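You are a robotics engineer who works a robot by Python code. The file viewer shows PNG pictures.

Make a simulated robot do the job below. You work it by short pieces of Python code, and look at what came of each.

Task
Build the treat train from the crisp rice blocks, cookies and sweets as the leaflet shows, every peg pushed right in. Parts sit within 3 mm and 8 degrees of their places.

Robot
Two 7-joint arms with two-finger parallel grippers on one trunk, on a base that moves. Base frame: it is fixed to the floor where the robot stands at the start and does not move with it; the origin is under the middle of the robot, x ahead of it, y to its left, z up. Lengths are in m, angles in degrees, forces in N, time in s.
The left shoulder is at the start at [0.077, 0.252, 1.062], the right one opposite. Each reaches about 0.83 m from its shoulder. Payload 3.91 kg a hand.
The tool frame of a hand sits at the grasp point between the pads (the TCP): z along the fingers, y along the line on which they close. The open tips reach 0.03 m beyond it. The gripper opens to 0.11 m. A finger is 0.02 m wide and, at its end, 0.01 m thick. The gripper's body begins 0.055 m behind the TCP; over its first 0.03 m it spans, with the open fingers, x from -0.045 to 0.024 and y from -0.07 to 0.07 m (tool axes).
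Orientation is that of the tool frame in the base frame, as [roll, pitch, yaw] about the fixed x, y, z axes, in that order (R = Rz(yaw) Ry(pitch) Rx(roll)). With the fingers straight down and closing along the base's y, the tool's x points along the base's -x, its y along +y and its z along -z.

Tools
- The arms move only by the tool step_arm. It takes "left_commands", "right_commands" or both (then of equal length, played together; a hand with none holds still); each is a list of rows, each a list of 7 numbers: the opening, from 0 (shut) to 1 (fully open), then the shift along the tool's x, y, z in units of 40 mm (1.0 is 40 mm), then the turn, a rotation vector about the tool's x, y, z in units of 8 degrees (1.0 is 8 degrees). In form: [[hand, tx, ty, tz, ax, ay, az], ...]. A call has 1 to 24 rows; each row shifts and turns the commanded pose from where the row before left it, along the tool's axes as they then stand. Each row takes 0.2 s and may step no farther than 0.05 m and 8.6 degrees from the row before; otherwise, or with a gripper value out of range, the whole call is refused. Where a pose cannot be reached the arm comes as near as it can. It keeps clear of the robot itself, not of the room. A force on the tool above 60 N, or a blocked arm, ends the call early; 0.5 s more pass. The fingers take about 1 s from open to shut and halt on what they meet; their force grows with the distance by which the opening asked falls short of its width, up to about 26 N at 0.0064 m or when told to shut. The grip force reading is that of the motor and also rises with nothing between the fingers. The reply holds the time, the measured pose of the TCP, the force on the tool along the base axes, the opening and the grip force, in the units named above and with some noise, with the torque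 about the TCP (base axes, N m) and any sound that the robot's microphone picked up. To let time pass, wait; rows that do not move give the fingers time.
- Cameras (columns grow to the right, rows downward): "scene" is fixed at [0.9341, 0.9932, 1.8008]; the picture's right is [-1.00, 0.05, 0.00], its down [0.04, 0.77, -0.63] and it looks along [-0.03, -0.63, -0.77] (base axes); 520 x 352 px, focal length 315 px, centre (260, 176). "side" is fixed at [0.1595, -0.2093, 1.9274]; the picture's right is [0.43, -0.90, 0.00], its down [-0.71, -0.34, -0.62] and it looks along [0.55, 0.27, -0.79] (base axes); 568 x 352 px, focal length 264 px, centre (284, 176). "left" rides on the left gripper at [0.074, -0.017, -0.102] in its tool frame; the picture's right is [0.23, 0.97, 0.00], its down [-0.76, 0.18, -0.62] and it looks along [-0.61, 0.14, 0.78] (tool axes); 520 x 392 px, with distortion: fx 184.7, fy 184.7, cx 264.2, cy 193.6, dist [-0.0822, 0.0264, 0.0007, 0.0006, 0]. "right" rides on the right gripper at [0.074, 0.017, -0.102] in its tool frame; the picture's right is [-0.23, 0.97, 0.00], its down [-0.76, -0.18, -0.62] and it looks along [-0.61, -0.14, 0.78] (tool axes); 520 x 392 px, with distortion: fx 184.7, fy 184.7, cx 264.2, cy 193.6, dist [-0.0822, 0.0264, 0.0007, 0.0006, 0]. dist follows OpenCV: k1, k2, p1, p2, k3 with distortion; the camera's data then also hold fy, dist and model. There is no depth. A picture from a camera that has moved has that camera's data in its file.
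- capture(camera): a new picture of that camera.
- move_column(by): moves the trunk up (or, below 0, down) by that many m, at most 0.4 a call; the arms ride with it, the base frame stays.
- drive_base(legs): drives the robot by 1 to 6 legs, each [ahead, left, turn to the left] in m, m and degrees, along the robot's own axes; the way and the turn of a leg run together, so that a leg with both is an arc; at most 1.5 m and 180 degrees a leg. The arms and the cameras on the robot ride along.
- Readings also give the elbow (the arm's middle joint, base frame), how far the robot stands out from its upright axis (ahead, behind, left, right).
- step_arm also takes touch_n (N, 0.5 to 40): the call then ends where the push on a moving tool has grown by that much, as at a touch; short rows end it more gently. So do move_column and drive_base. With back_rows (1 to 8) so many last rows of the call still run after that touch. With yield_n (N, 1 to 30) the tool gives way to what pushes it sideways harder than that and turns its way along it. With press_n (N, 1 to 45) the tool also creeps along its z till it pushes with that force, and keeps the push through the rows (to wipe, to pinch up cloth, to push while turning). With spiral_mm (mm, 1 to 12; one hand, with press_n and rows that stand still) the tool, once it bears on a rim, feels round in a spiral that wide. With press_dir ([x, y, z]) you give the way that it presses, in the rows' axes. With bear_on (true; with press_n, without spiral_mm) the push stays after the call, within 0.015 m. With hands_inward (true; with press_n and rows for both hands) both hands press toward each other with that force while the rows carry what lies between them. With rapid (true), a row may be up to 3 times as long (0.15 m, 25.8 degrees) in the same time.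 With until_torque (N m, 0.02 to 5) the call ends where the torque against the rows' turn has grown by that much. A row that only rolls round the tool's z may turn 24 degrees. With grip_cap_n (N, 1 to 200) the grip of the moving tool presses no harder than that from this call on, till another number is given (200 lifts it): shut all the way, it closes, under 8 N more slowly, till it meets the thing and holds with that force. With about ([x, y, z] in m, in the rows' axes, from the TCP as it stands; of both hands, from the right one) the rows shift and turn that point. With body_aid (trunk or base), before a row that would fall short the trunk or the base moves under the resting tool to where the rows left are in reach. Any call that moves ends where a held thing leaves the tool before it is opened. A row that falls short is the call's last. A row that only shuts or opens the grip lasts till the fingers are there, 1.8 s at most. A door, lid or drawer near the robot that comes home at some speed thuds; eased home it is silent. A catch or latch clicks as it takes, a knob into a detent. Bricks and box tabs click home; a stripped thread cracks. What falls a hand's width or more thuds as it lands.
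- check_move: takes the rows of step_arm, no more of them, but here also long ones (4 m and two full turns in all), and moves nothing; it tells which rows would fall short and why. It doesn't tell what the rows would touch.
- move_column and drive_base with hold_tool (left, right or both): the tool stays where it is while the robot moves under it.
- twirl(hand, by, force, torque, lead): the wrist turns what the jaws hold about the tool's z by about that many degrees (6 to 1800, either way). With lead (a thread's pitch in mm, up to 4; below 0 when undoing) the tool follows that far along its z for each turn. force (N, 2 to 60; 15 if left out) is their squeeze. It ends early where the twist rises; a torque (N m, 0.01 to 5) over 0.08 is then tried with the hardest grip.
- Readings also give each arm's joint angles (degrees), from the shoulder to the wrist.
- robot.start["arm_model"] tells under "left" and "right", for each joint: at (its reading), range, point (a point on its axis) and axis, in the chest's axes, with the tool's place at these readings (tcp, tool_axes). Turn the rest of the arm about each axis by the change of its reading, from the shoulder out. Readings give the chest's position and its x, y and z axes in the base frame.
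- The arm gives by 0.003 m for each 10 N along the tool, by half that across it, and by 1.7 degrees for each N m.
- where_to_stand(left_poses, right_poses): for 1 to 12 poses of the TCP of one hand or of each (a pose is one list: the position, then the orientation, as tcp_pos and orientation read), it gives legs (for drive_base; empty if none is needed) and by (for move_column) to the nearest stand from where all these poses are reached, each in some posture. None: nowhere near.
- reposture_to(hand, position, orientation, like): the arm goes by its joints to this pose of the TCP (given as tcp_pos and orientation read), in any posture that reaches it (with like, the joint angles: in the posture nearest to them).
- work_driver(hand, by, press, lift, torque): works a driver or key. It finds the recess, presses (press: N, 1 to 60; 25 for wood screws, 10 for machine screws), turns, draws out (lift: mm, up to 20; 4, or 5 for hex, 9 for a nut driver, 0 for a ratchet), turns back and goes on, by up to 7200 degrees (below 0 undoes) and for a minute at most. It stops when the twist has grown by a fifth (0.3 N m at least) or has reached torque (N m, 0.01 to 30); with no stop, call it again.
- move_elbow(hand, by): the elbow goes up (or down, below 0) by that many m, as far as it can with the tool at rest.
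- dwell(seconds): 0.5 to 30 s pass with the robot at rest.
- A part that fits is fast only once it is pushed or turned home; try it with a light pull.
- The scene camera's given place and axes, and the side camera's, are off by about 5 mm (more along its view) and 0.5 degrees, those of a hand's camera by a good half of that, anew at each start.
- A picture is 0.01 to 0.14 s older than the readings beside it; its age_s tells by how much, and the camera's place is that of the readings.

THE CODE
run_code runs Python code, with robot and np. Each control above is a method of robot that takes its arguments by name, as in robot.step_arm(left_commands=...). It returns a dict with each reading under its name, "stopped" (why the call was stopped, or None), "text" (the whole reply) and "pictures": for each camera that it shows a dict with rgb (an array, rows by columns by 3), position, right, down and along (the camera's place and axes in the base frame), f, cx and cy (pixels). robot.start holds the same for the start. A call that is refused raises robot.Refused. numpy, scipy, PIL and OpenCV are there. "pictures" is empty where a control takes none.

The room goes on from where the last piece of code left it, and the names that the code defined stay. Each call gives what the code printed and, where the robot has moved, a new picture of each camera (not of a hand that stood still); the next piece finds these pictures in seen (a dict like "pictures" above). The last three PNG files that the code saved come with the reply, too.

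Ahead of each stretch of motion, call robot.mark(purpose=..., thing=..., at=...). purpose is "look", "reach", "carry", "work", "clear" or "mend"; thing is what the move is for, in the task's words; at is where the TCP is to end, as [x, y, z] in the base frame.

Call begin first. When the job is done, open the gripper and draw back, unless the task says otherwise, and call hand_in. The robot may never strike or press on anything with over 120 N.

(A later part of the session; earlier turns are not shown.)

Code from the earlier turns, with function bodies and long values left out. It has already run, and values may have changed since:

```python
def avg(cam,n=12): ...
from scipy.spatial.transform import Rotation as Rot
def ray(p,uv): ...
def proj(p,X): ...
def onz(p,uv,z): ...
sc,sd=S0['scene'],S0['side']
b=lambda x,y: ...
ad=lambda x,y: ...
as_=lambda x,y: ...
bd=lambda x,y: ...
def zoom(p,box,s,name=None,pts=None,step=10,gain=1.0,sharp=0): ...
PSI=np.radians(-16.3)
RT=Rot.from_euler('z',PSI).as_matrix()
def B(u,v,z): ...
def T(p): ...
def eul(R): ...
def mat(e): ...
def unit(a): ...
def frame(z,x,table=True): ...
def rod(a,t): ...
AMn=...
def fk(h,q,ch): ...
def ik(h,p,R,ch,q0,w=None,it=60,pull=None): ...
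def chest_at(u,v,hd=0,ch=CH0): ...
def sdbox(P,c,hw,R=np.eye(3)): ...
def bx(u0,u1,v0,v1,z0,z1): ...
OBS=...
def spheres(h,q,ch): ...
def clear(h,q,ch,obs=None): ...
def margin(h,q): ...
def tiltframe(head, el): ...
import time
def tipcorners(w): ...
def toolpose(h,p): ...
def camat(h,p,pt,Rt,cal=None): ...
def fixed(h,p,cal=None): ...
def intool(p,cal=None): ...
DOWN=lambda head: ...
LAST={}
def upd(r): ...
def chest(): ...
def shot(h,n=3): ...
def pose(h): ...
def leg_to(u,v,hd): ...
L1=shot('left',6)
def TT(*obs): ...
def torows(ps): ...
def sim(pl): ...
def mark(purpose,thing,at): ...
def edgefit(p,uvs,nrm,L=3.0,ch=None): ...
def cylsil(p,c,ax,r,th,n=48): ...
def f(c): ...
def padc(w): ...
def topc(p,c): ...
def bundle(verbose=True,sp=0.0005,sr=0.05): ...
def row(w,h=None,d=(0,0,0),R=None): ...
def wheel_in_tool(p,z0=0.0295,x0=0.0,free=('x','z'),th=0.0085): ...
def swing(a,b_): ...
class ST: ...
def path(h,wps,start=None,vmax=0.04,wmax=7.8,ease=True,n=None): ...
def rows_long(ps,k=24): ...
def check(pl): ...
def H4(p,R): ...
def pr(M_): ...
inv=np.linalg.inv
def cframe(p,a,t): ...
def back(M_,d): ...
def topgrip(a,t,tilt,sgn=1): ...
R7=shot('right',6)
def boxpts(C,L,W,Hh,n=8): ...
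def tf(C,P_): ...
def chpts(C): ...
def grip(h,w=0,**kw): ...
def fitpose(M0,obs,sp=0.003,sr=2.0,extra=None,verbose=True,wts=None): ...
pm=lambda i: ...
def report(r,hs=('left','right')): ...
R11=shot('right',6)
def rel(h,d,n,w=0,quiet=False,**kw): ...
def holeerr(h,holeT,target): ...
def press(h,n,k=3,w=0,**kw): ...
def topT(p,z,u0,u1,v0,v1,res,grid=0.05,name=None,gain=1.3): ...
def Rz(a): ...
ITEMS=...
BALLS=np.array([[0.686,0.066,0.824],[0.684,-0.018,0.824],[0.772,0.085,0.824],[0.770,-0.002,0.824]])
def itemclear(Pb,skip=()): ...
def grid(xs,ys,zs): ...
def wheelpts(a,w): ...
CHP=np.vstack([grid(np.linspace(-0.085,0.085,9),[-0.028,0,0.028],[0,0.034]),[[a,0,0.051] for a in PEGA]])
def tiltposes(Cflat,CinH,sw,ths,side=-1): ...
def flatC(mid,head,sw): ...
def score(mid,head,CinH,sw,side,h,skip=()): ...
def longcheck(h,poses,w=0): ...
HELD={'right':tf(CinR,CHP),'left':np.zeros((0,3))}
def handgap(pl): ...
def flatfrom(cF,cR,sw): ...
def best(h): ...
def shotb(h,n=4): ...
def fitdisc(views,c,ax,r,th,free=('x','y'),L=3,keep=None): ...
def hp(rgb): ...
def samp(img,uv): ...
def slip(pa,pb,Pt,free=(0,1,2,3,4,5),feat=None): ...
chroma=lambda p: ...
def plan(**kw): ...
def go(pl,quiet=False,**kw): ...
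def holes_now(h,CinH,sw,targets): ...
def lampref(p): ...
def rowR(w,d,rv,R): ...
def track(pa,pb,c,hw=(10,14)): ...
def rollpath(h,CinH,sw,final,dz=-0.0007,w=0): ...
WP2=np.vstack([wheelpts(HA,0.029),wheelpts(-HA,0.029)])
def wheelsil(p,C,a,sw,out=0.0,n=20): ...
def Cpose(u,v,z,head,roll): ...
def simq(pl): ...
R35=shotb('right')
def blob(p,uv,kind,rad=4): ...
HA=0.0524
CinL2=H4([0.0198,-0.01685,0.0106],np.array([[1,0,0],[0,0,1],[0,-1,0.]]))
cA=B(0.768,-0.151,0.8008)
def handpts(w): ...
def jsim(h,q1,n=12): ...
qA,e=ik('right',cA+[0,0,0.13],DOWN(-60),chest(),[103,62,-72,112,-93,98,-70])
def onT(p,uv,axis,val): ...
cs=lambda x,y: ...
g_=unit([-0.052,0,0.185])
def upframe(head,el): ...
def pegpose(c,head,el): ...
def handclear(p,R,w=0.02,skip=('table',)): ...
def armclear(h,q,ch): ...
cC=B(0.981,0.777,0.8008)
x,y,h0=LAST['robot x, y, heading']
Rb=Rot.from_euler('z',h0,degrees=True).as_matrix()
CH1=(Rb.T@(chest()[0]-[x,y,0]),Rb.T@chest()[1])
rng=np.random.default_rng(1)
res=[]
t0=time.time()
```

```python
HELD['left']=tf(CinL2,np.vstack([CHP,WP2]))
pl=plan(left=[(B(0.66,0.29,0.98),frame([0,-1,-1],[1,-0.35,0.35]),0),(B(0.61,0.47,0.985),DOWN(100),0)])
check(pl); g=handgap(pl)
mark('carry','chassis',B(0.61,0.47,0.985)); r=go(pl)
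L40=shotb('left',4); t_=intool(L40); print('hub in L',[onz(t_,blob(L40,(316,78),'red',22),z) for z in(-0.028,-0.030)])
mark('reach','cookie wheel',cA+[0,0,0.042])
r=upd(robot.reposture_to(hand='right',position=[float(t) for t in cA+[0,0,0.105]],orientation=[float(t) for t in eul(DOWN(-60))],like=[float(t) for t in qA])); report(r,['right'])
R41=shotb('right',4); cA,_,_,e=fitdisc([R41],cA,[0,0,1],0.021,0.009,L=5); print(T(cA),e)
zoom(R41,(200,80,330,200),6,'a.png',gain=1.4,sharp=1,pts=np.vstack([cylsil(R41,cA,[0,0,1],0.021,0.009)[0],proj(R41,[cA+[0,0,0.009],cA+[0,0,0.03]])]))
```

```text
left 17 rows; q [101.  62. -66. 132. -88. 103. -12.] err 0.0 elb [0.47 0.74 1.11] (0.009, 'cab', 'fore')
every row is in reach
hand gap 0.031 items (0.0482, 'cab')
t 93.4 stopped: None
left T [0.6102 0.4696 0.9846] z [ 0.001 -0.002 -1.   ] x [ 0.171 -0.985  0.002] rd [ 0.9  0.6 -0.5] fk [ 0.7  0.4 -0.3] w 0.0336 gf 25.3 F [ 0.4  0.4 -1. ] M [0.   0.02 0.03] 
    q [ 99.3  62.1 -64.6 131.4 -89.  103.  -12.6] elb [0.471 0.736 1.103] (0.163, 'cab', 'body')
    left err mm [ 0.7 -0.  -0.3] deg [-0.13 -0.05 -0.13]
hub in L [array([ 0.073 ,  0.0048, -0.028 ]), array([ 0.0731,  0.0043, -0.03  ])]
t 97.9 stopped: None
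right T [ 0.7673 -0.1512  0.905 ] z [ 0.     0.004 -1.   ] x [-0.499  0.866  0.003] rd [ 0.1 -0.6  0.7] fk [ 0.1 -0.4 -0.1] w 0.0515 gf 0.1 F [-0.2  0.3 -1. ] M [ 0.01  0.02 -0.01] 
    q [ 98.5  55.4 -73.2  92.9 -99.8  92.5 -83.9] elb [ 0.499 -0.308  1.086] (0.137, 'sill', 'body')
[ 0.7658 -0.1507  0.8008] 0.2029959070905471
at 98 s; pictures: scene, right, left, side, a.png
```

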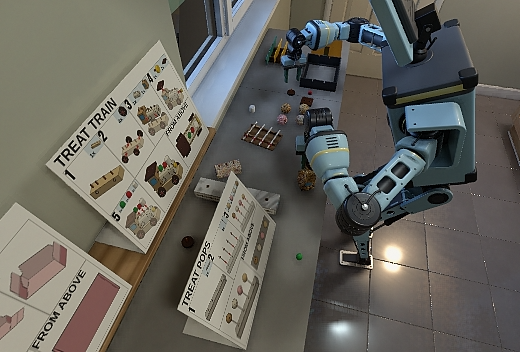

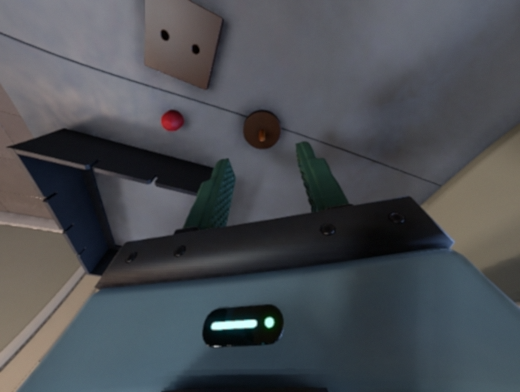

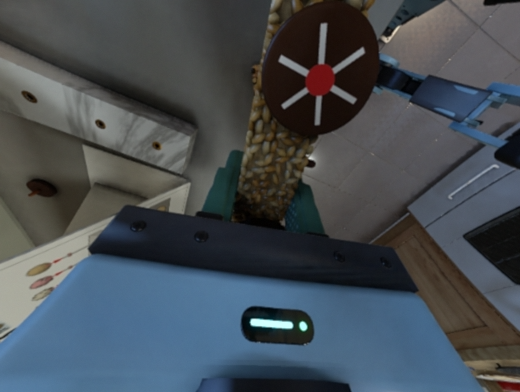

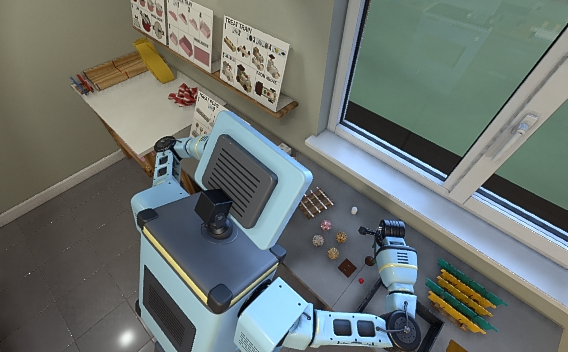

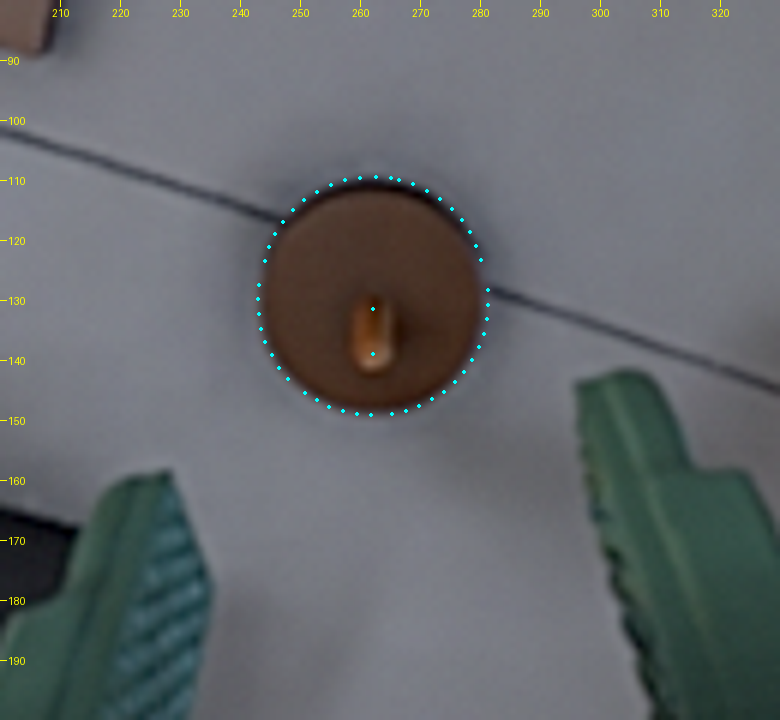

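```python
MID2,HD2=(0.644,0.16),-10
a2=np.array([np.cos(np.radians(HD2)),np.sin(np.radians(HD2))]); WF2=B(*(np.array(MID2)+HA*a2),0.8008); WR2=B(*(np.array(MID2)-HA*a2),0.8008); print(T(WF2),T(WR2),score(MID2,HD2,CinL2,-1,-1,'left'))
go(plan(right=[(cA+[0,0,0.0425],DOWN(-60),0.02)],vmax=0.025))
r=grip('right',0)
R42=shotb('right',3); c_,_,_,e=fitdisc([R42],cA,[0,0,1],0.021,0.009,L=3,keep=lambda uv,N:N[:,1]<0.2); wR=tf(inv(H4(*best('right'))),[c_])[0]; print(wR,e)
if 0.003<LAST['right_gripper_width']<0.007:
    p,R=best('right'); HELD['right']=np.array([wR+[0.021*np.cos(a),0.021*np.sin(a),0] for a in np.linspace(0,6.28,8)]); ITEMS.pop('wA',None)
    Rn=DOWN(-70); tgt=WF2-Rn@wR
    pl=plan(right=[(p+B(0,0.005,0.04),R,0),(B(0.735,-0.02,0.92),DOWN(-63),0),(tgt+B(0.003,-0.015,0.07),Rn,0),(tgt+[0,0,0.008],Rn,0),(tgt+[0,0,0.0005],Rn,0)],vmax=0.04)
    check(pl); g=handgap(pl)
```

```text
[0.6956 0.1509 0.8008] [0.5924 0.1691 0.8008] ((0.0089, 'cab'), array([0.6646, 0.3908, 0.924 ]))
t 99.0 stopped: None
right T [ 0.7663 -0.1503  0.8429] z [-0.001  0.002 -1.   ] x [-0.5    0.866  0.002] rd [ 0.5 -0.6 -1.3] fk [ 0.2 -1.1 -0.7] w 0.0199 gf 0.0 F [-0.2  0.7 -0.3] M [-0.01 -0.03 -0.01] 
    q [  92.7   54.2  -75.2   90.4 -103.5   85.5  -84.8] elb [ 0.501 -0.302  1.063] (0.095, 'table', 'body')
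    right err mm [ 0.7 -0.2 -0.6] deg [0.1  0.08 0.03]
t 99.5 stopped: None
right T [ 0.7658 -0.1514  0.8441] z [-0.001  0.003 -1.   ] x [-0.501  0.866  0.003] rd [ 0.2  0.5 -1. ] fk [ 0.4 -0.  -1.8] w 0.0047 gf 25.7 F [-0.2  0.  -0.1] M [-0.01  0.04  0.  ] 
    q [  92.7   54.2  -75.2   90.4 -103.5   85.6  -84.8] elb [ 0.501 -0.302  1.063] (0.095, 'table', 'body')
[0.0001 0.0001 0.0427] 0.14306286990591843
right 13 rows; q [  94.   21.  -81.   99. -110.   94.  -34.] err 0.0 elb [ 0.6  -0.14  1.03] (0.097, 'table', 'body')
every row is in reach
hand gap 0.129 items (0.0267, 'rack')
at 100 s; pictures: scene, right, side
```

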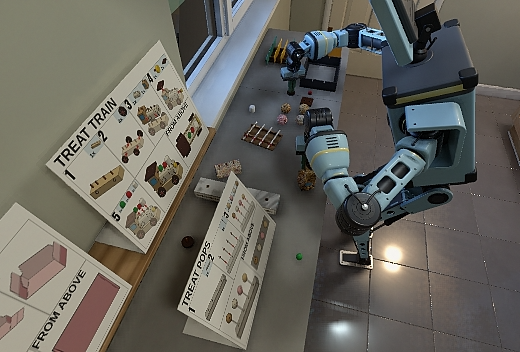

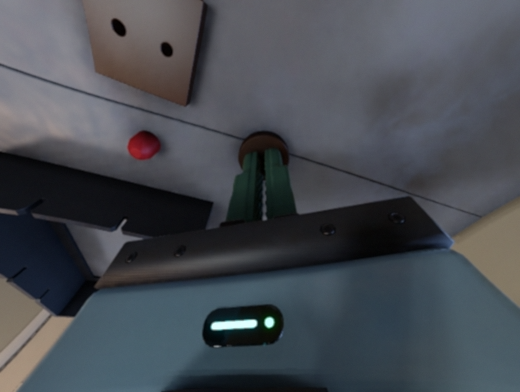

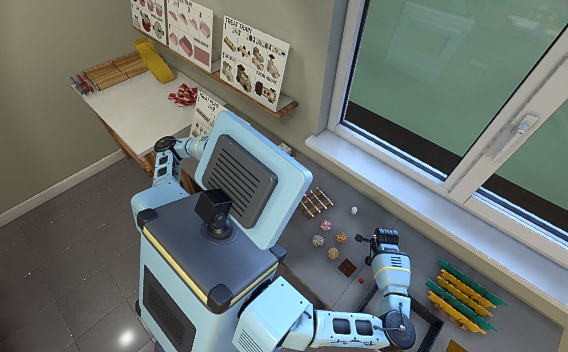

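```python
mark('carry','cookie wheel',tgt); r=go(pl)
p,R=best('right'); dz=0.8008-(p+R@wR)[2]; print('dz',dz)
mark('clear','cookie wheel',p+[0,0,0.05])
r=upd(robot.step_arm(right_commands=[row(0,d=[0,0,float(np.clip(dz,-0.003,0))],R=R),row(0.022)])); report(r,['right']); HELD['right']=np.zeros((0,3))
R43=shotb('right',4); cF2,_,_,e=fitdisc([R43],WF2,[0,0,1],0.021,0.009,L=3); print(T(cF2),e)
ITEMS['wF']=bx(0.675,0.717,0.13,0.172,0.8,0.83)
p,R=best('right')
pl=plan(right=[(p+[0,0,0.05],R,0.022),(B(0.70,-0.085,0.975),upframe(47,42),0.022)])
check(pl); simq(pl); g=handgap(pl)
```

```text
t 102.6 stopped: None
right T [0.6973 0.1525 0.8434] z [-0.001 -0.004 -1.   ] x [-0.341  0.94  -0.004] rd [ 0.2 -0.8 -1.4] fk [-0.5  0.1 -1. ] w 0.0047 gf 26.3 F [-0.  -0.2  3.7] M [ 0.03 -0.   -0.01] 
    q [  93.6   20.3  -81.3   98.3 -110.8   93.8  -34. ] elb [ 0.597 -0.138  1.027] (0.095, 'table', 'body')
    right err mm [ 1.7  1.5 -1. ] deg [-0.23  0.03 -0.04]
dz 0.0005357231027688369
t 103.7 stopped: None
right T [0.6974 0.1518 0.8416] z [ 0.    -0.009 -1.   ] x [-0.345  0.939 -0.009] rd [-0.5  0.3 -0.6] fk [-0.4  1.1 -0.5] w 0.0217 gf 0.0 F [-0.4  0.3  0. ] M [0.01 0.02 0.02] 
    q [  93.6   20.2  -81.5   98.3 -111.1   93.8  -34. ] elb [ 0.597 -0.138  1.026] (0.094, 'table', 'body')
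[0.6974 0.1526 0.8008] 0.2672675012650624
right 13 rows; q [ 69.  82. -47. 127. -93.  42.  -6.] err 0.0 elb [ 0.36 -0.38  1.11] (0.11, 'table', 'body')
every row is in reach
   [  95.   20.  -80.   99. -110.   95.  -34.] 0.0 [ 0.6  -0.14  1.03] (0.11, 'table', 'body')
   [  97.   23.  -76.  105. -108.   97.  -26.] 0.0 [ 0.6  -0.15  1.05] (0.155, 'table', 'body')
   [  96.   30.  -71.  114. -111.   93.  -13.] 0.0 [ 0.58 -0.19  1.05] (0.169, 'table', 'elbow')
   [  92.   40.  -65.  122. -113.   87.   -4.] 0.0 [ 0.55 -0.24  1.04] (0.165, 'table', 'elbow')
   [  85.   54.  -57.  129. -112.   75.    2.] 0.0 [ 0.49 -0.3   1.05] (0.168, 'table', 'elbow')
   [  75.   71.  -49.  130. -104.   56.    1.] 0.0 [ 0.41 -0.36  1.07] (0.185, 'table', 'body')
   [ 69.  82. -47. 127. -93.  42.  -6.] 0.0 [ 0.36 -0.38  1.11] (0.184, 'table', 'body')
hand gap 0.127 items (-0.0083, 'wF')
at 104 s; pictures: scene, right, side
```

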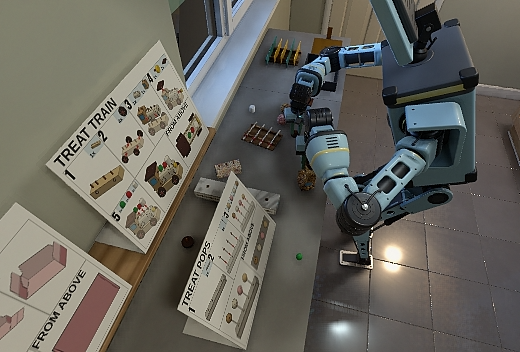

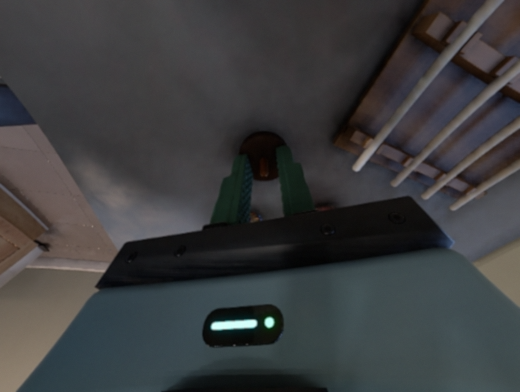

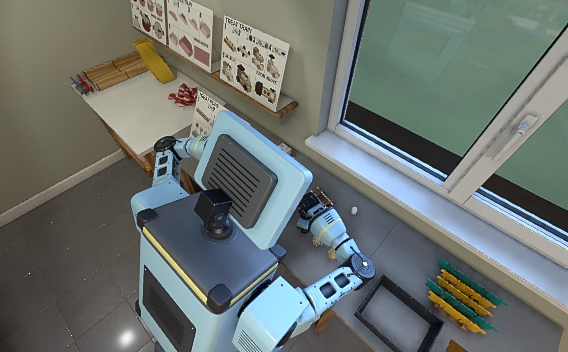

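```python
mark('reach','cookie wheel behind the leaflet',pegpose(cC,69,41)[0]); r=go(pl)
def stand(): x,y,h0=LAST['robot x, y, heading']; t=T([x,y,0]); return t[0],t[1],h0-np.degrees(PSI)
def drivesim(u,v,hd):
    u0,v0,h0=stand(); lg=leg_to(u,v,hd); th=np.radians(lg[2]); best_={h:(9,) for h in('left','right')}; ic=(9,)
    for f in np.linspace(0,1,11):
        a=th*f; k=f if abs(a)<1e-6 else f*np.sin(a/2)/(a/2); d=Rz(h0+np.degrees(a/2))@[k*lg[0],k*lg[1],0]
        ch=chest_at(u0+d[0],v0+d[1],h0+np.degrees(a),CH1)
        for h in best_:
            q=np.array(LAST[h+'_joint angles']); best_[h]=min(best_[h],clear(h,q,ch)); p,R,_,_=fk(h,q,ch)
            ic=min(ic,itemclear(tf(H4(p,R),np.vstack([handpts(0.034),HELD[h]]))))
    print(lg,best_,ic,[T(fk(h,np.array(LAST[h+'_joint angles']),ch)[0]).round(3) for h in best_]); return lg
lg=drivesim(0.32,0.58,22)
ch=chest_at(0.32,0.58,22,CH1); pC,RC_=pegpose(cC,69,41); hz=B(np.cos(np.radians(69)),np.sin(np.radians(69)),0)
q=np.array(LAST['right_joint angles'])
for d,up in((0.27,0.12),(0.2,0.09),(0.13,0.06),(0.06,0.035),(0,0)):
    q,e=ik('right',pC-d*hz+[0,0,up],RC_,ch,q); print(q.round(),round(e,4),T(fk('right',q,ch)[2][3]).round(2),armclear('right',q,ch),handclear(pC-d*hz+[0,0,up],RC_))
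```

```text
t 106.8 stopped: None
right T [ 0.6996 -0.0859  0.9749] z [ 0.511  0.544 -0.666] x [0.456 0.485 0.746] rd [-2.3 -0.2  0.6] fk [-1.5 -1.  -0.3] w 0.0217 gf 0.0 F [-0.2  0.4 -0.7] M [-0.03 -0.03  0.06] 
    q [ 69.4  82.4 -48.3 127.3 -93.   41.3  -5.7] elb [ 0.357 -0.377  1.108] (0.183, 'table', 'body')
    right err mm [-1.7 -1.3  0.4] deg [ 0.19 -0.15 -0.23]
[0.16121375614894415, 0.35772819890338375, 21.7] {'left': (0.114, 'strut', 'body'), 'right': (0.063, 'ledge', 'cam')} (0.0721, 'cab') [array([0.573, 0.972, 0.985]), array([0.861, 0.487, 0.976])]
[ 70.  75. -49. 123. -97.  43.  -5.] 0.0 [0.67 0.11 1.08] (0.093, 'ledge', 'wrist') (0.033, 'ledge')
[  73.   60.  -52.  115. -108.   48.   -1.] 0.0 [0.71 0.17 1.03] (0.062, 'ledge', 'wrist') (0.024, 'ledge')
[  75.   47.  -56.  104. -115.   49.   -1.] 0.0 [0.74 0.23 1.  ] (0.042, 'ledge', 'wrist') (0.018, 'bracket')
[  79.   35.  -58.   90. -118.   48.   -3.] 0.0 [0.76 0.3  0.98] (0.023, 'bracket', 'wrist') (0.034, 'bar')
[  81.   24.  -60.   73. -117.   43.  -10.] 0.0 [0.76 0.37 0.97] (0.035, 'leaflet', 'fore') (0.017, 'strut')
at 107 s; pictures: scene, right, side
```

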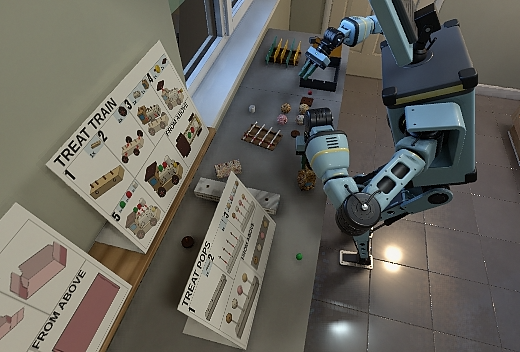

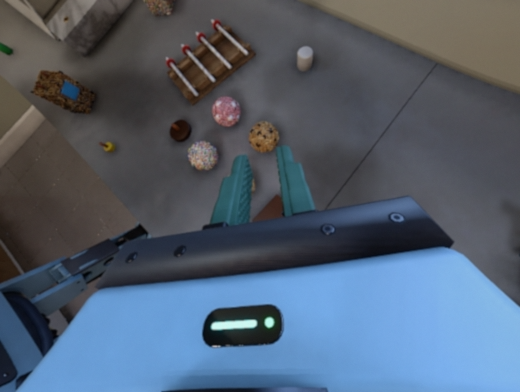

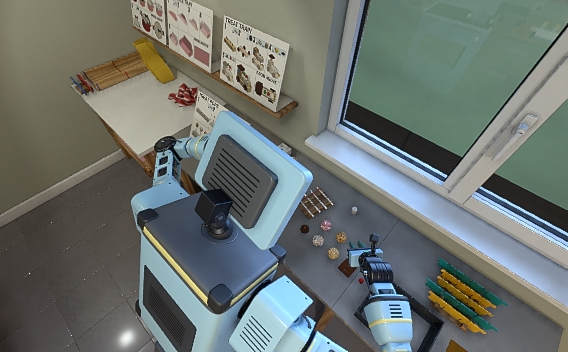

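```python
import inspect
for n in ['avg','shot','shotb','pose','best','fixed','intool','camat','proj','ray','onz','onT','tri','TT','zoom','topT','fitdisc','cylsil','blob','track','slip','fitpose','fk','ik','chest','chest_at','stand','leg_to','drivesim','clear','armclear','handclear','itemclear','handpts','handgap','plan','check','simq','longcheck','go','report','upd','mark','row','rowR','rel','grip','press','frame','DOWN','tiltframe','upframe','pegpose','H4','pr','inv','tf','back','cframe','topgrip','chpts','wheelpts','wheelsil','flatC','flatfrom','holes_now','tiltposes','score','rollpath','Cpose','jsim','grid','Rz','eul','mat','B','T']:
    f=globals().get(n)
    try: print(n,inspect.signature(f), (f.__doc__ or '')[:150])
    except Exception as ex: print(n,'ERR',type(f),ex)
print(OBS); print(ITEMS); print(BALLS); print({k:(None if v is None else np.shape(v)) for k,v in HELD.items()})
import time
```

```text
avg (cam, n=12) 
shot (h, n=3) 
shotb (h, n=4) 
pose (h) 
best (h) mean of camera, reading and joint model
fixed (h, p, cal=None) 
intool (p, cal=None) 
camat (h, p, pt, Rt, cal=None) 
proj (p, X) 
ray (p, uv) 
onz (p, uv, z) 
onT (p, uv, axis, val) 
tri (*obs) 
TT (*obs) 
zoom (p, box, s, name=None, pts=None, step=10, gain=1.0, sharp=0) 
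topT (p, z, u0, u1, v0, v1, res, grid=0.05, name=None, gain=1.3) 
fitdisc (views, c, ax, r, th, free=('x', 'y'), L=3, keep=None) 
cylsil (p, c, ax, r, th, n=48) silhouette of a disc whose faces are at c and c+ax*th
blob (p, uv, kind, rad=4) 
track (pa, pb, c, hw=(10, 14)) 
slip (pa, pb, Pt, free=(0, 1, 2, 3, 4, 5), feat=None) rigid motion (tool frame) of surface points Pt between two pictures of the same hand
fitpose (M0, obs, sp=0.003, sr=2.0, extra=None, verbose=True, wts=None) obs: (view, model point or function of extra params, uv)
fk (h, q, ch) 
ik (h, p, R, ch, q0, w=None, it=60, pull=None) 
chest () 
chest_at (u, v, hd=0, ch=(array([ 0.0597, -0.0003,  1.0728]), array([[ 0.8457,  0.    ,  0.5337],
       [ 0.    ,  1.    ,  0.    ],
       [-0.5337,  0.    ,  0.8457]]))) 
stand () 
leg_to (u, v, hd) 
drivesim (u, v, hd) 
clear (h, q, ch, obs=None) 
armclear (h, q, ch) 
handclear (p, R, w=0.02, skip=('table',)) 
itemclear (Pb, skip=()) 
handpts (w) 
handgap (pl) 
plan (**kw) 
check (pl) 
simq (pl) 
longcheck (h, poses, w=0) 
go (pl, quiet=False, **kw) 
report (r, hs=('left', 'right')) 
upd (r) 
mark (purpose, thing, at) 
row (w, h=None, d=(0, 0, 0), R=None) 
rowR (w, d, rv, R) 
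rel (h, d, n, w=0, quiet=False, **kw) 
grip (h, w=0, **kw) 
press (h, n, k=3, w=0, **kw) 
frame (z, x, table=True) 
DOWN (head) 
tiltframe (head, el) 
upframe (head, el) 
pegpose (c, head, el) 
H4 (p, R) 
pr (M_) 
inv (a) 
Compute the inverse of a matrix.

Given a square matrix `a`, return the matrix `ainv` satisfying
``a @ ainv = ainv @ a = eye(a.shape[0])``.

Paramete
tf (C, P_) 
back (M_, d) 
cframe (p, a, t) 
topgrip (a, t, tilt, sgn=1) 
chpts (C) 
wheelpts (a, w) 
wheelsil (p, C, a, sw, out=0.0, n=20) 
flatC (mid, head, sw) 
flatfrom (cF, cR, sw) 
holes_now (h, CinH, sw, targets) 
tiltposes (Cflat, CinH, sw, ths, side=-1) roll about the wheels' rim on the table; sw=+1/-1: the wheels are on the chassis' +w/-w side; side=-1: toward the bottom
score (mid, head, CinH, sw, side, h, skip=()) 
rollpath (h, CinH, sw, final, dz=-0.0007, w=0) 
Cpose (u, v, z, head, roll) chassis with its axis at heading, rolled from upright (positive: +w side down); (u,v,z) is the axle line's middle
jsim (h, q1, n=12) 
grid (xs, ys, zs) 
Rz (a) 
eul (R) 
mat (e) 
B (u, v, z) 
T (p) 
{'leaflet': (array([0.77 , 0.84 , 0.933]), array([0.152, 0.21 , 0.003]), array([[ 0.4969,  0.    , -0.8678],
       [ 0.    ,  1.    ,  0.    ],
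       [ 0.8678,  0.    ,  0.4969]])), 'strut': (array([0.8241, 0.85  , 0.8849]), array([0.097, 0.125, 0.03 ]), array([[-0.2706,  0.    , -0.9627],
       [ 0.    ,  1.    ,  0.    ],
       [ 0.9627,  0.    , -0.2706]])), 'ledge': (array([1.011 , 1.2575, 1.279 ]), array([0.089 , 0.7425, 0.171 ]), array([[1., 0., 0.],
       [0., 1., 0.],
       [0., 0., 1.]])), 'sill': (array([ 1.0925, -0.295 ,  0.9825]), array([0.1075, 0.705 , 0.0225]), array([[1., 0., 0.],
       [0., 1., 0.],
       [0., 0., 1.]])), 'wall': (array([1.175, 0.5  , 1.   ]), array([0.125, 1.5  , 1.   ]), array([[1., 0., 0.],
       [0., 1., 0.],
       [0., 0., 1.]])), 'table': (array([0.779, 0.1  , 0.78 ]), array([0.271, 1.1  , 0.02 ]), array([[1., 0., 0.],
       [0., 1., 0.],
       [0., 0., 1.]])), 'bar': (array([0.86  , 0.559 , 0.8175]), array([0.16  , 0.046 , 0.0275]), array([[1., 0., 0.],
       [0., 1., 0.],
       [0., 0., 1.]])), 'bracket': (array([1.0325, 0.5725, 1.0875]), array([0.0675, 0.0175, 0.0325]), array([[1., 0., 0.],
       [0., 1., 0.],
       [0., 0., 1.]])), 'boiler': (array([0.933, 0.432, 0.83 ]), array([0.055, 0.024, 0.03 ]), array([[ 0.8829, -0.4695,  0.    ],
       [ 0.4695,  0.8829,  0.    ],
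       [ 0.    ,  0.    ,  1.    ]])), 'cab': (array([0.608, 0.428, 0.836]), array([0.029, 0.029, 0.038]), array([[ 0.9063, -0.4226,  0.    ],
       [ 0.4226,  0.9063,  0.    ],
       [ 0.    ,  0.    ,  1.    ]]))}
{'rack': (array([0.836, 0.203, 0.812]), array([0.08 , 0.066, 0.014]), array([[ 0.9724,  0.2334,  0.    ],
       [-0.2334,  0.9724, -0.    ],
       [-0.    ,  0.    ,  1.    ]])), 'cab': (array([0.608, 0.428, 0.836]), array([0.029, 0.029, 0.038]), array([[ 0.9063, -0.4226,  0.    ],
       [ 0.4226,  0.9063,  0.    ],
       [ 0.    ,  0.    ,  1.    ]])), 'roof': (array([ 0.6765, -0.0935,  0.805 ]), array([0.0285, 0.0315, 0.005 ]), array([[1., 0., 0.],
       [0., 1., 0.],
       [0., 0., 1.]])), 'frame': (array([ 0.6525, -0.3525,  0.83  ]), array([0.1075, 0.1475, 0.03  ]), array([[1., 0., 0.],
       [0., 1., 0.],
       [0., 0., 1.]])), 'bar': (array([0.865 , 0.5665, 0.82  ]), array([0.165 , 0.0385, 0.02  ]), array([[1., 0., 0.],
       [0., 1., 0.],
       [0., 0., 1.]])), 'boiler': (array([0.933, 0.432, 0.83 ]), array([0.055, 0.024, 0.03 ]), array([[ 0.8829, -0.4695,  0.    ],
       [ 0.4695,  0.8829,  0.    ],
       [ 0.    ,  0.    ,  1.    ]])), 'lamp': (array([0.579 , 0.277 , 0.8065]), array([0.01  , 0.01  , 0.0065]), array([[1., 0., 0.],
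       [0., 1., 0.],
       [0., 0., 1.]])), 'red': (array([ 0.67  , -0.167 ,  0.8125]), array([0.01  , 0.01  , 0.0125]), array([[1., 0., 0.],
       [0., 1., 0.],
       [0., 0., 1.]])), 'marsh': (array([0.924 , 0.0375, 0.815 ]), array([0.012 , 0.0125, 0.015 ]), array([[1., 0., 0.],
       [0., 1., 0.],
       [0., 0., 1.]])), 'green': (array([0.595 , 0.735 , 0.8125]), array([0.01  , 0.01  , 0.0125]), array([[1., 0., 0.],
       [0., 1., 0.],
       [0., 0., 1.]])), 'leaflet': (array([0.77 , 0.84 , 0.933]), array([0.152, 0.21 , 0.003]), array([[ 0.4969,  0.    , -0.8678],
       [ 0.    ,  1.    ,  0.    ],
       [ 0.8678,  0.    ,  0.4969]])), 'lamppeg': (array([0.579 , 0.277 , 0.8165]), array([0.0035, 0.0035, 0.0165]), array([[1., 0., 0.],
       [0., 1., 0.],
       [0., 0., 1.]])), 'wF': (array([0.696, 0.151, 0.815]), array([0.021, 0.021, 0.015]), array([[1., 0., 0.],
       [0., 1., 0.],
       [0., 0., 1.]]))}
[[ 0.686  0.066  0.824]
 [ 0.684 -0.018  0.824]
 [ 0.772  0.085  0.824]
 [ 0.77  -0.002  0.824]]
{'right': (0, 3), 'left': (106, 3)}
at 107 s; pictures: none, as the robot has not moved
```

```python
s1=avg('scene',8); s2=avg('side',8)
zoom(s1,(60,40,460,300),3,'a.png',step=50,gain=1.2); zoom(s2,(100,20,480,270),3,'b.png',step=50,gain=1.2)
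lg=drivesim(0.32,0.58,22)
print(stand())
```

```text
[0.16121375614894415, 0.35772819890338375, 21.7] {'left': (0.114, 'strut', 'body'), 'right': (0.063, 'ledge', 'cam')} (0.0721, 'cab') [array([0.573, 0.972, 0.985]), array([0.861, 0.487, 0.976])]
(np.float64(0.2315370545820599), np.float64(0.20012886437359353), np.float64(0.3000000000000007))
at 107 s; pictures: a.png, b.png
```

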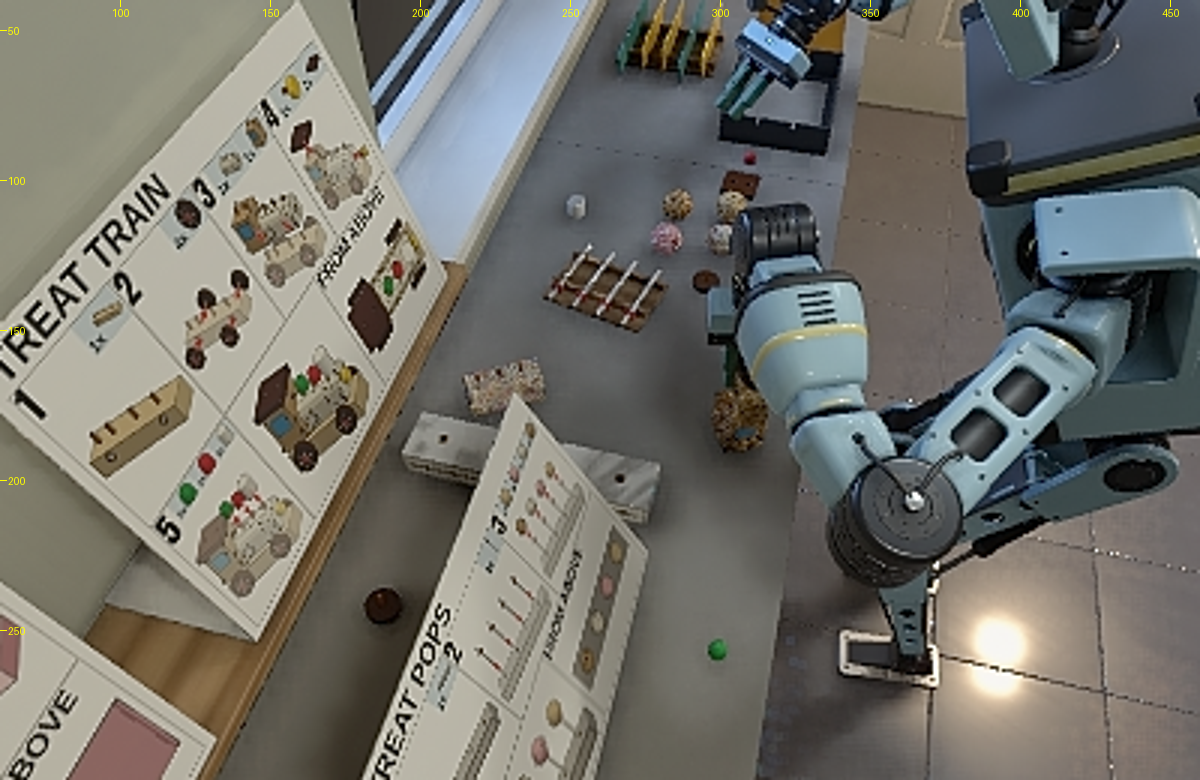

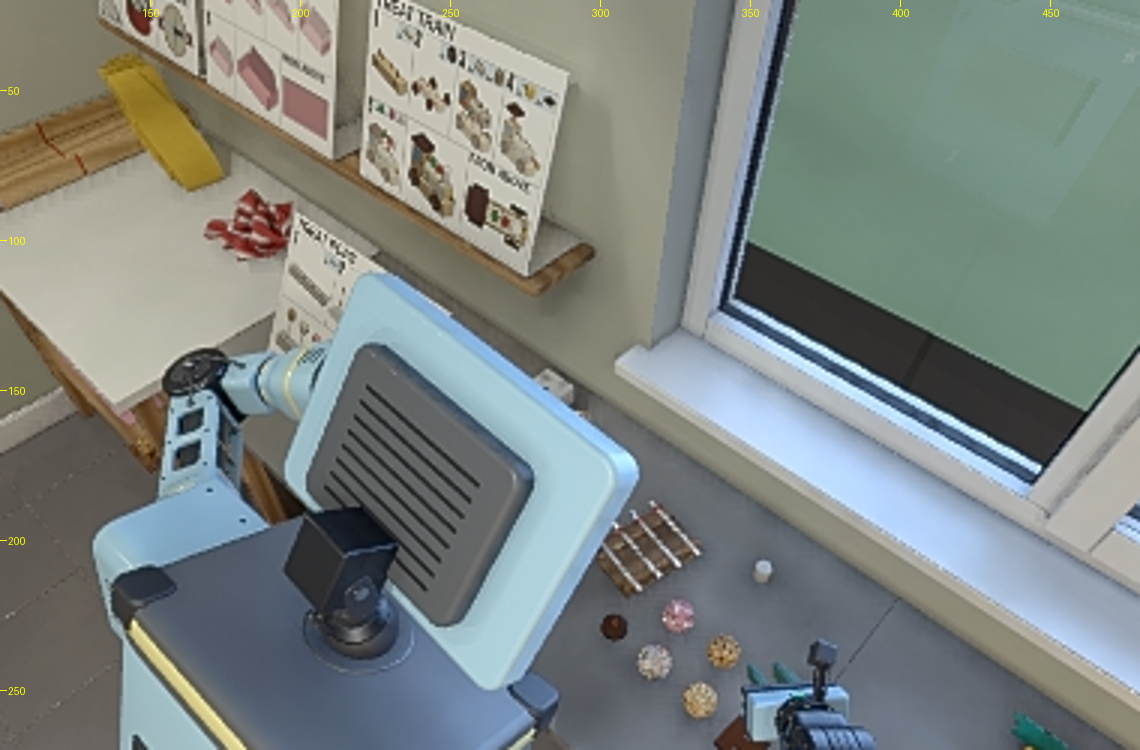

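```python
mark('reach','cookie wheel',B(0.95,0.74,0.86))
r=upd(robot.drive_base(legs=[lg])); report(r); print(stand()); print(r['text'][-600:])
```

```text
t 122.7 stopped: None
left T [0.5696 0.9771 0.9843] z [-0.    -0.002 -1.   ] x [ 0.526 -0.851  0.002] rd [-0.3 -2.  -1.6] fk [-0.7 -1.2 -0.5] w 0.0336 gf 26.1 F [ 1.   0.1 -1.7] M [ 0.02 -0.    0.02] 
    q [ 99.6  62.1 -64.4 131.4 -88.7 103.2 -12.5] elb [0.34  1.167 1.103] (0.156, 'strut', 'body')
right T [0.8569 0.49   0.9759] z [ 0.271  0.695 -0.666] x [0.242 0.621 0.746] rd [ 0.   1.7 -0.8] fk [ 0.3  1.7 -1.2] w 0.0217 gf 0.0 F [ 0.5  0.  -0.2] M [0.02 0.02 0.04] 
    q [ 69.5  82.3 -48.3 127.3 -93.   41.6  -5.7] elb [0.649 0.096 1.107] (0.061, 'ledge', 'cam')
(np.float64(0.3191091976258641), np.float64(0.5858097814056856), np.float64(21.700000000000003))
t_elbow: [0.6539, 1.0248, 1.1029]
right_tcp_pos: [0.9605, 0.2314, 0.9751]
right_orientation: [-179.9, -48.1, 52.2]
right_ft_force: [0.5, -0.1, -0.2]
right_torque: [0.02, 0.01, 0.04]
right_gripper_width: 0.0217
right_finger_force: 0.0
right_joint angles: [69.5, 82.3, -48.3, 127.3, -93.0, 41.6, -5.7]
right_elbow: [0.6502, -0.0906, 1.1074]
trunk travel left (down, up): [-0.405, 0.109]
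robot x, y, heading: [0.4707, 0.4727, 5.4]
stands out: [0.501, 0.288, 0.605, 0.65]
chest position: [0.5136, 0.4768, 1.1515]
chest axes: [[0.892, 0.0891, -0.4431], [-0.0997, 0.995, -0.0006], [0.4409, 0.0447, 0.8965]]
at 123 s; pictures: scene, right, left, side
```

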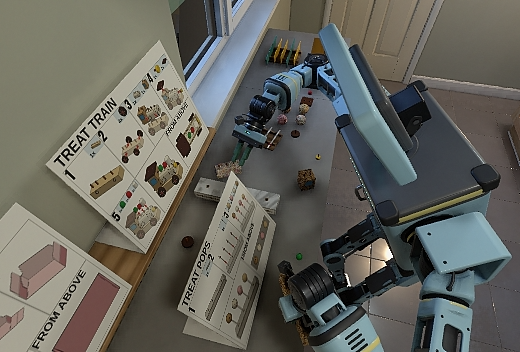

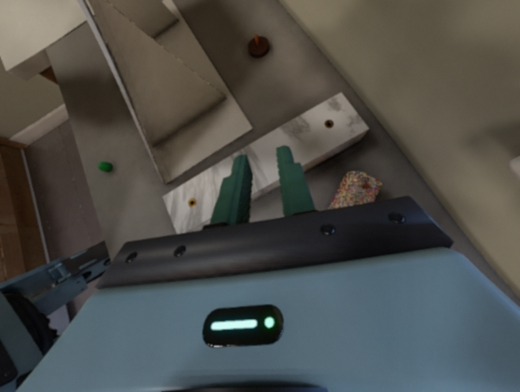

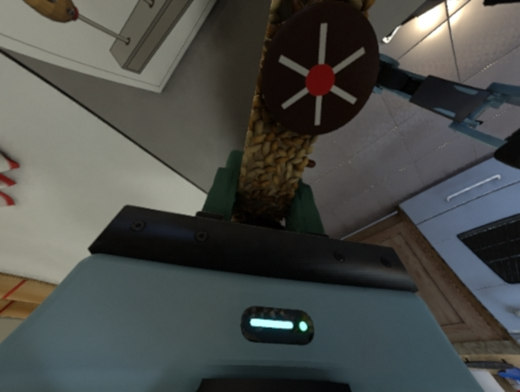

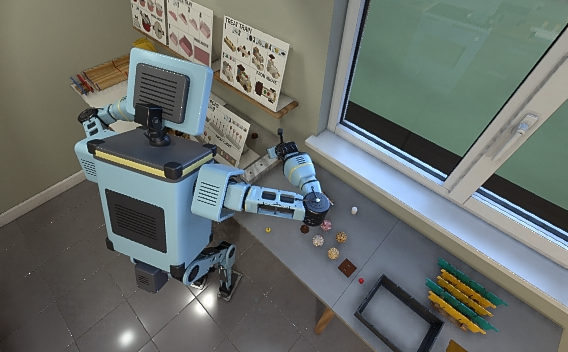

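```python
pC1=shotb('right',8)
def boxedges(o,n=12):
    c,hs,R=o; P=[]
    for ax in range(3):
        o1,o2=[i for i in range(3) if i!=ax]
        for s1 in(-1,1):
            for s2 in(-1,1):
                for t in np.linspace(-1,1,n):
                    v=np.zeros(3); v[ax]=t; v[o1]=s1; v[o2]=s2; P.append(c+R@(v*hs))
    return np.array(P)@RT.T
pts=np.vstack([proj(pC1,boxedges(OBS[k],20)) for k in('leaflet','strut','bar')]+[proj(pC1,np.array([cC]))])
zoom(pC1,(60,0,420,240),3.5,'a.png',pts=pts,step=20,gain=1.4)
print(T(cC))
c1,r1,t1,e1=fitdisc([pC1],cC*[1,1,0]+[0,0,0.8],np.array([0,0,1.]),0.021,0.011); print(T(c1),e1)
zoom(pC1,(230,20,290,70),14,'b.png',pts=cylsil(pC1,c1,np.array([0,0,1.]),0.021,0.011)[0],gain=1.6)
```

```text
[0.981  0.777  0.8008]
[0.9788 0.7778 0.8   ] 0.2731983326477698
at 123 s; pictures: a.png, b.png
```

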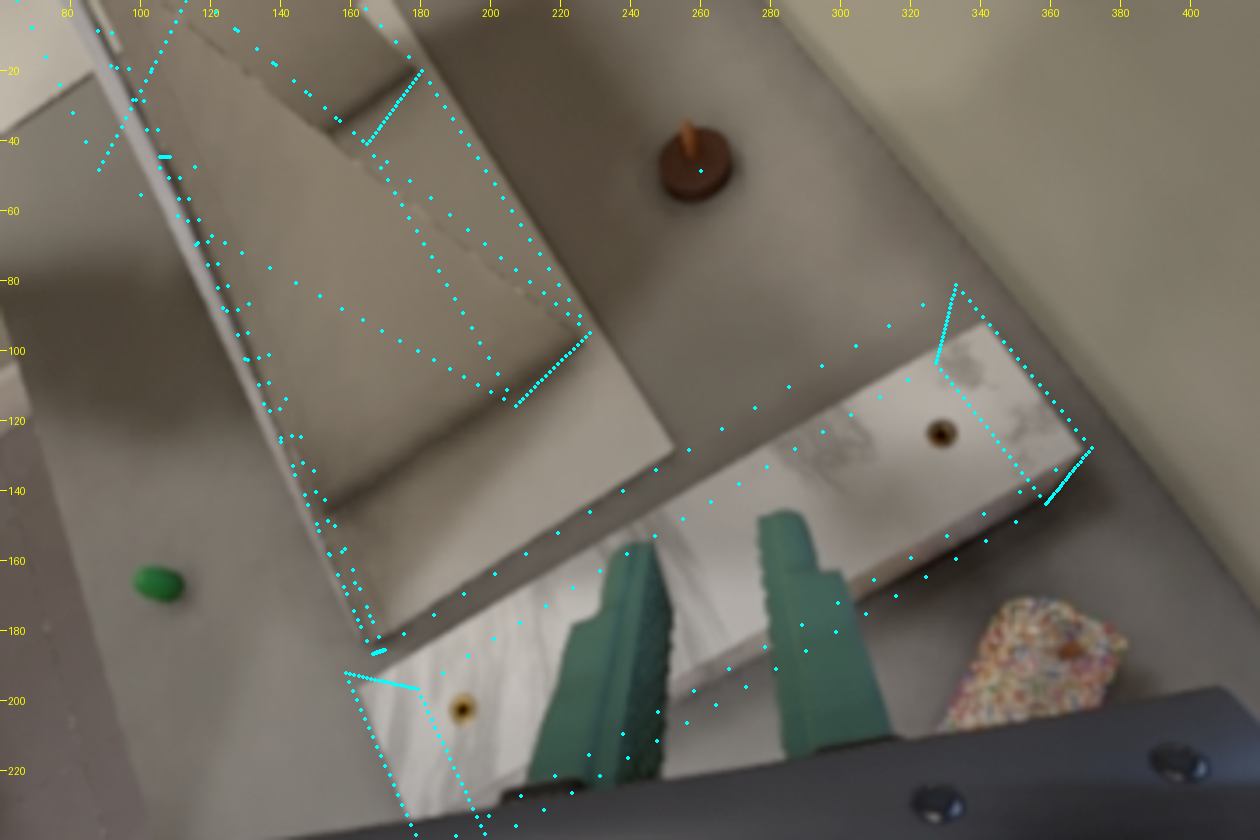

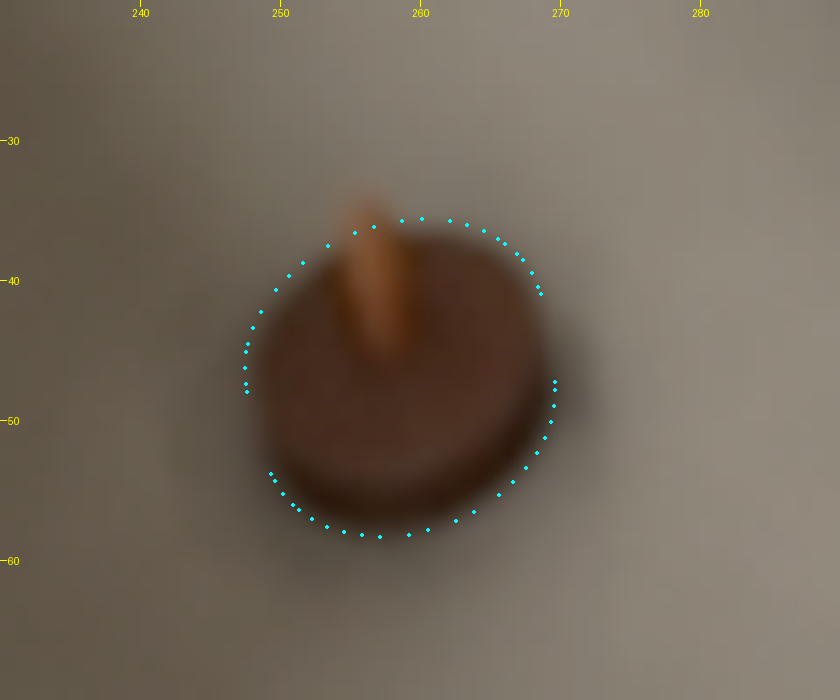

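```python
cC=c1.copy()
pg,Rg=pegpose(cC,69,41); hz=B(np.cos(np.radians(69)),np.sin(np.radians(69)),0)
print(T(pg))
def off(bk,up): return pg-bk*hz+[0,0,up]
for wps in ([(0.2,0.085),(0.12,0.055),(0.05,0.028)],[(0.2,0.075),(0.12,0.05),(0.04,0.022)]):
    pl=plan(right=[(off(*o),Rg,0.022) for o in wps],vmax=0.035)
    q=np.array(LAST['right_joint angles'])
    for p,R,w in pl['right'][1:]+[(pg,Rg,0.022)]:
        q,e=ik('right',p,R,chest(),q); print(T(p).round(3),handclear(p,R),armclear('right',q,chest()),q.round(),round(e,4))
    print()
```

```text
[0.9737 0.7646 0.8402]
[0.862 0.499 0.97 ] (0.051, 'ledge') (0.107, 'ledge', 'wrist') [ 70.  80. -49. 126. -95.  42.  -5.] 0.0
[0.873 0.518 0.958] (0.032, 'ledge') (0.092, 'ledge', 'wrist') [ 70.  75. -49. 124. -99.  44.  -3.] 0.0
[0.886 0.545 0.942] (0.022, 'ledge') (0.078, 'ledge', 'wrist') [  71.   68.  -51.  120. -103.   45.   -2.] 0.0
[0.899 0.571 0.928] (0.026, 'ledge') (0.07, 'ledge', 'wrist') [  72.   62.  -52.  115. -107.   47.   -2.] 0.0
[0.911 0.599 0.916] (0.026, 'bracket') (0.053, 'ledge', 'wrist') [  73.   56.  -54.  111. -110.   48.   -1.] 0.0
[0.922 0.629 0.905] (0.022, 'bracket') (0.044, 'ledge', 'wrist') [  75.   50.  -55.  106. -113.   48.   -1.] 0.0
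[0.933 0.658 0.893] (0.029, 'bracket') (0.037, 'bracket', 'wrist') [  76.   45.  -56.  101. -115.   48.   -1.] 0.0
[0.944 0.687 0.881] (0.038, 'bar') (0.026, 'bracket', 'wrist') [  77.   39.  -58.   95. -117.   48.   -3.] 0.0
[0.952 0.709 0.872] (0.032, 'bar') (0.027, 'bracket', 'wrist') [  78.   35.  -59.   90. -117.   47.   -4.] 0.0
[0.956 0.718 0.868] (0.032, 'strut') (0.028, 'leaflet', 'wrist') [  79.   34.  -59.   87. -118.   47.   -4.] 0.0
[0.974 0.765 0.84 ] (0.015, 'strut') (0.033, 'leaflet', 'fore') [  81.   24.  -61.   73. -117.   43.  -10.] 0.0

[0.862 0.499 0.968] (0.051, 'ledge') (0.108, 'ledge', 'wrist') [ 69.  80. -49. 126. -95.  42.  -5.] 0.0
[0.873 0.518 0.952] (0.035, 'ledge') (0.095, 'ledge', 'wrist') [ 70.  75. -50. 123. -99.  43.  -4.] 0.0
[0.886 0.544 0.934] (0.028, 'ledge') (0.084, 'ledge', 'wrist') [  70.   68.  -51.  119. -104.   44.   -3.] 0.0
[0.899 0.572 0.918] (0.036, 'ledge') (0.075, 'ledge', 'wrist') [  71.   62.  -53.  115. -108.   45.   -2.] 0.0
[0.912 0.601 0.906] (0.028, 'bracket') (0.059, 'ledge', 'wrist') [  73.   56.  -54.  110. -111.   47.   -2.] 0.0
[0.923 0.632 0.897] (0.021, 'bracket') (0.05, 'ledge', 'wrist') [  74.   50.  -56.  105. -114.   48.   -1.] 0.0
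[0.935 0.664 0.886] (0.036, 'bracket') (0.036, 'bracket', 'wrist') [  76.   44.  -57.   99. -116.   48.   -2.] 0.0
[0.947 0.694 0.875] (0.032, 'bar') (0.028, 'bracket', 'wrist') [  78.   38.  -58.   93. -117.   47.   -3.] 0.0
[0.956 0.718 0.866] (0.031, 'bar') (0.029, 'leaflet', 'wrist') [  79.   34.  -59.   87. -118.   46.   -5.] 0.0
[0.959 0.727 0.862] (0.028, 'strut') (0.029, 'leaflet', 'wrist') [  79.   32.  -59.   85. -118.   46.   -5.] 0.0
[0.974 0.765 0.84 ] (0.015, 'strut') (0.033, 'leaflet', 'fore') [  81.   24.  -61.   73. -117.   43.  -10.] 0.0
at 123 s; pictures: none, as the robot has not moved
```

```python
pl=plan(right=[(off(*o),Rg,0.022) for o in [(0.2,0.075),(0.12,0.05),(0.04,0.022)]],vmax=0.03)
rr=robot.check_move(right_commands=torows(pl['right'])); print(rr['text'])
mark('reach','cookie wheel',pg)
r=go(pl)
pC2=shotb('right',8)
c2,r2,t2,e2=fitdisc([pC2],cC,np.array([0,0,1.]),0.021,0.011); print(T(c2),e2)
c3,r3,t3,e3=fitdisc([pC2,pC1],cC,np.array([0,0,1.]),0.021,0.011,free=('x','y','r','z')); print(T(c3),r3,e3)
zoom(pC2,(200,60,330,190),7,'a.png',pts=np.vstack([cylsil(pC2,c2,np.array([0,0,1.]),0.021,0.011)[0],proj(pC2,np.array([c2+[0,0,z] for z in(0.011,0.02,0.0305)]))]),gain=1.6)
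```

```text
every row is in reach
t 125.3 stopped: None
right T [0.9587 0.7278 0.8607] z [ 0.276  0.703 -0.656] x [0.238 0.611 0.755] rd [ 0.6 -0.6  0.8] fk [0.5 0.  1.3] w 0.0217 gf 0.1 F [-0.7 -0.8  0.2] M [ 0.04 -0.01 -0.02] 
    q [  79.3   31.3  -59.4   84.5 -118.    46.3   -4.8] elb [0.758 0.323 0.981] (0.028, 'leaflet', 'wrist')
    right err mm [-0.3  0.3 -0.4] deg [ 0.01 -0.08 -0.4 ]
[0.9798 0.7759 0.8   ] 0.25115412045885127
[0.9789 0.7764 0.8002] 0.02025493279584245 0.26742303403371787
at 125 s; pictures: scene, right, side, a.png
```

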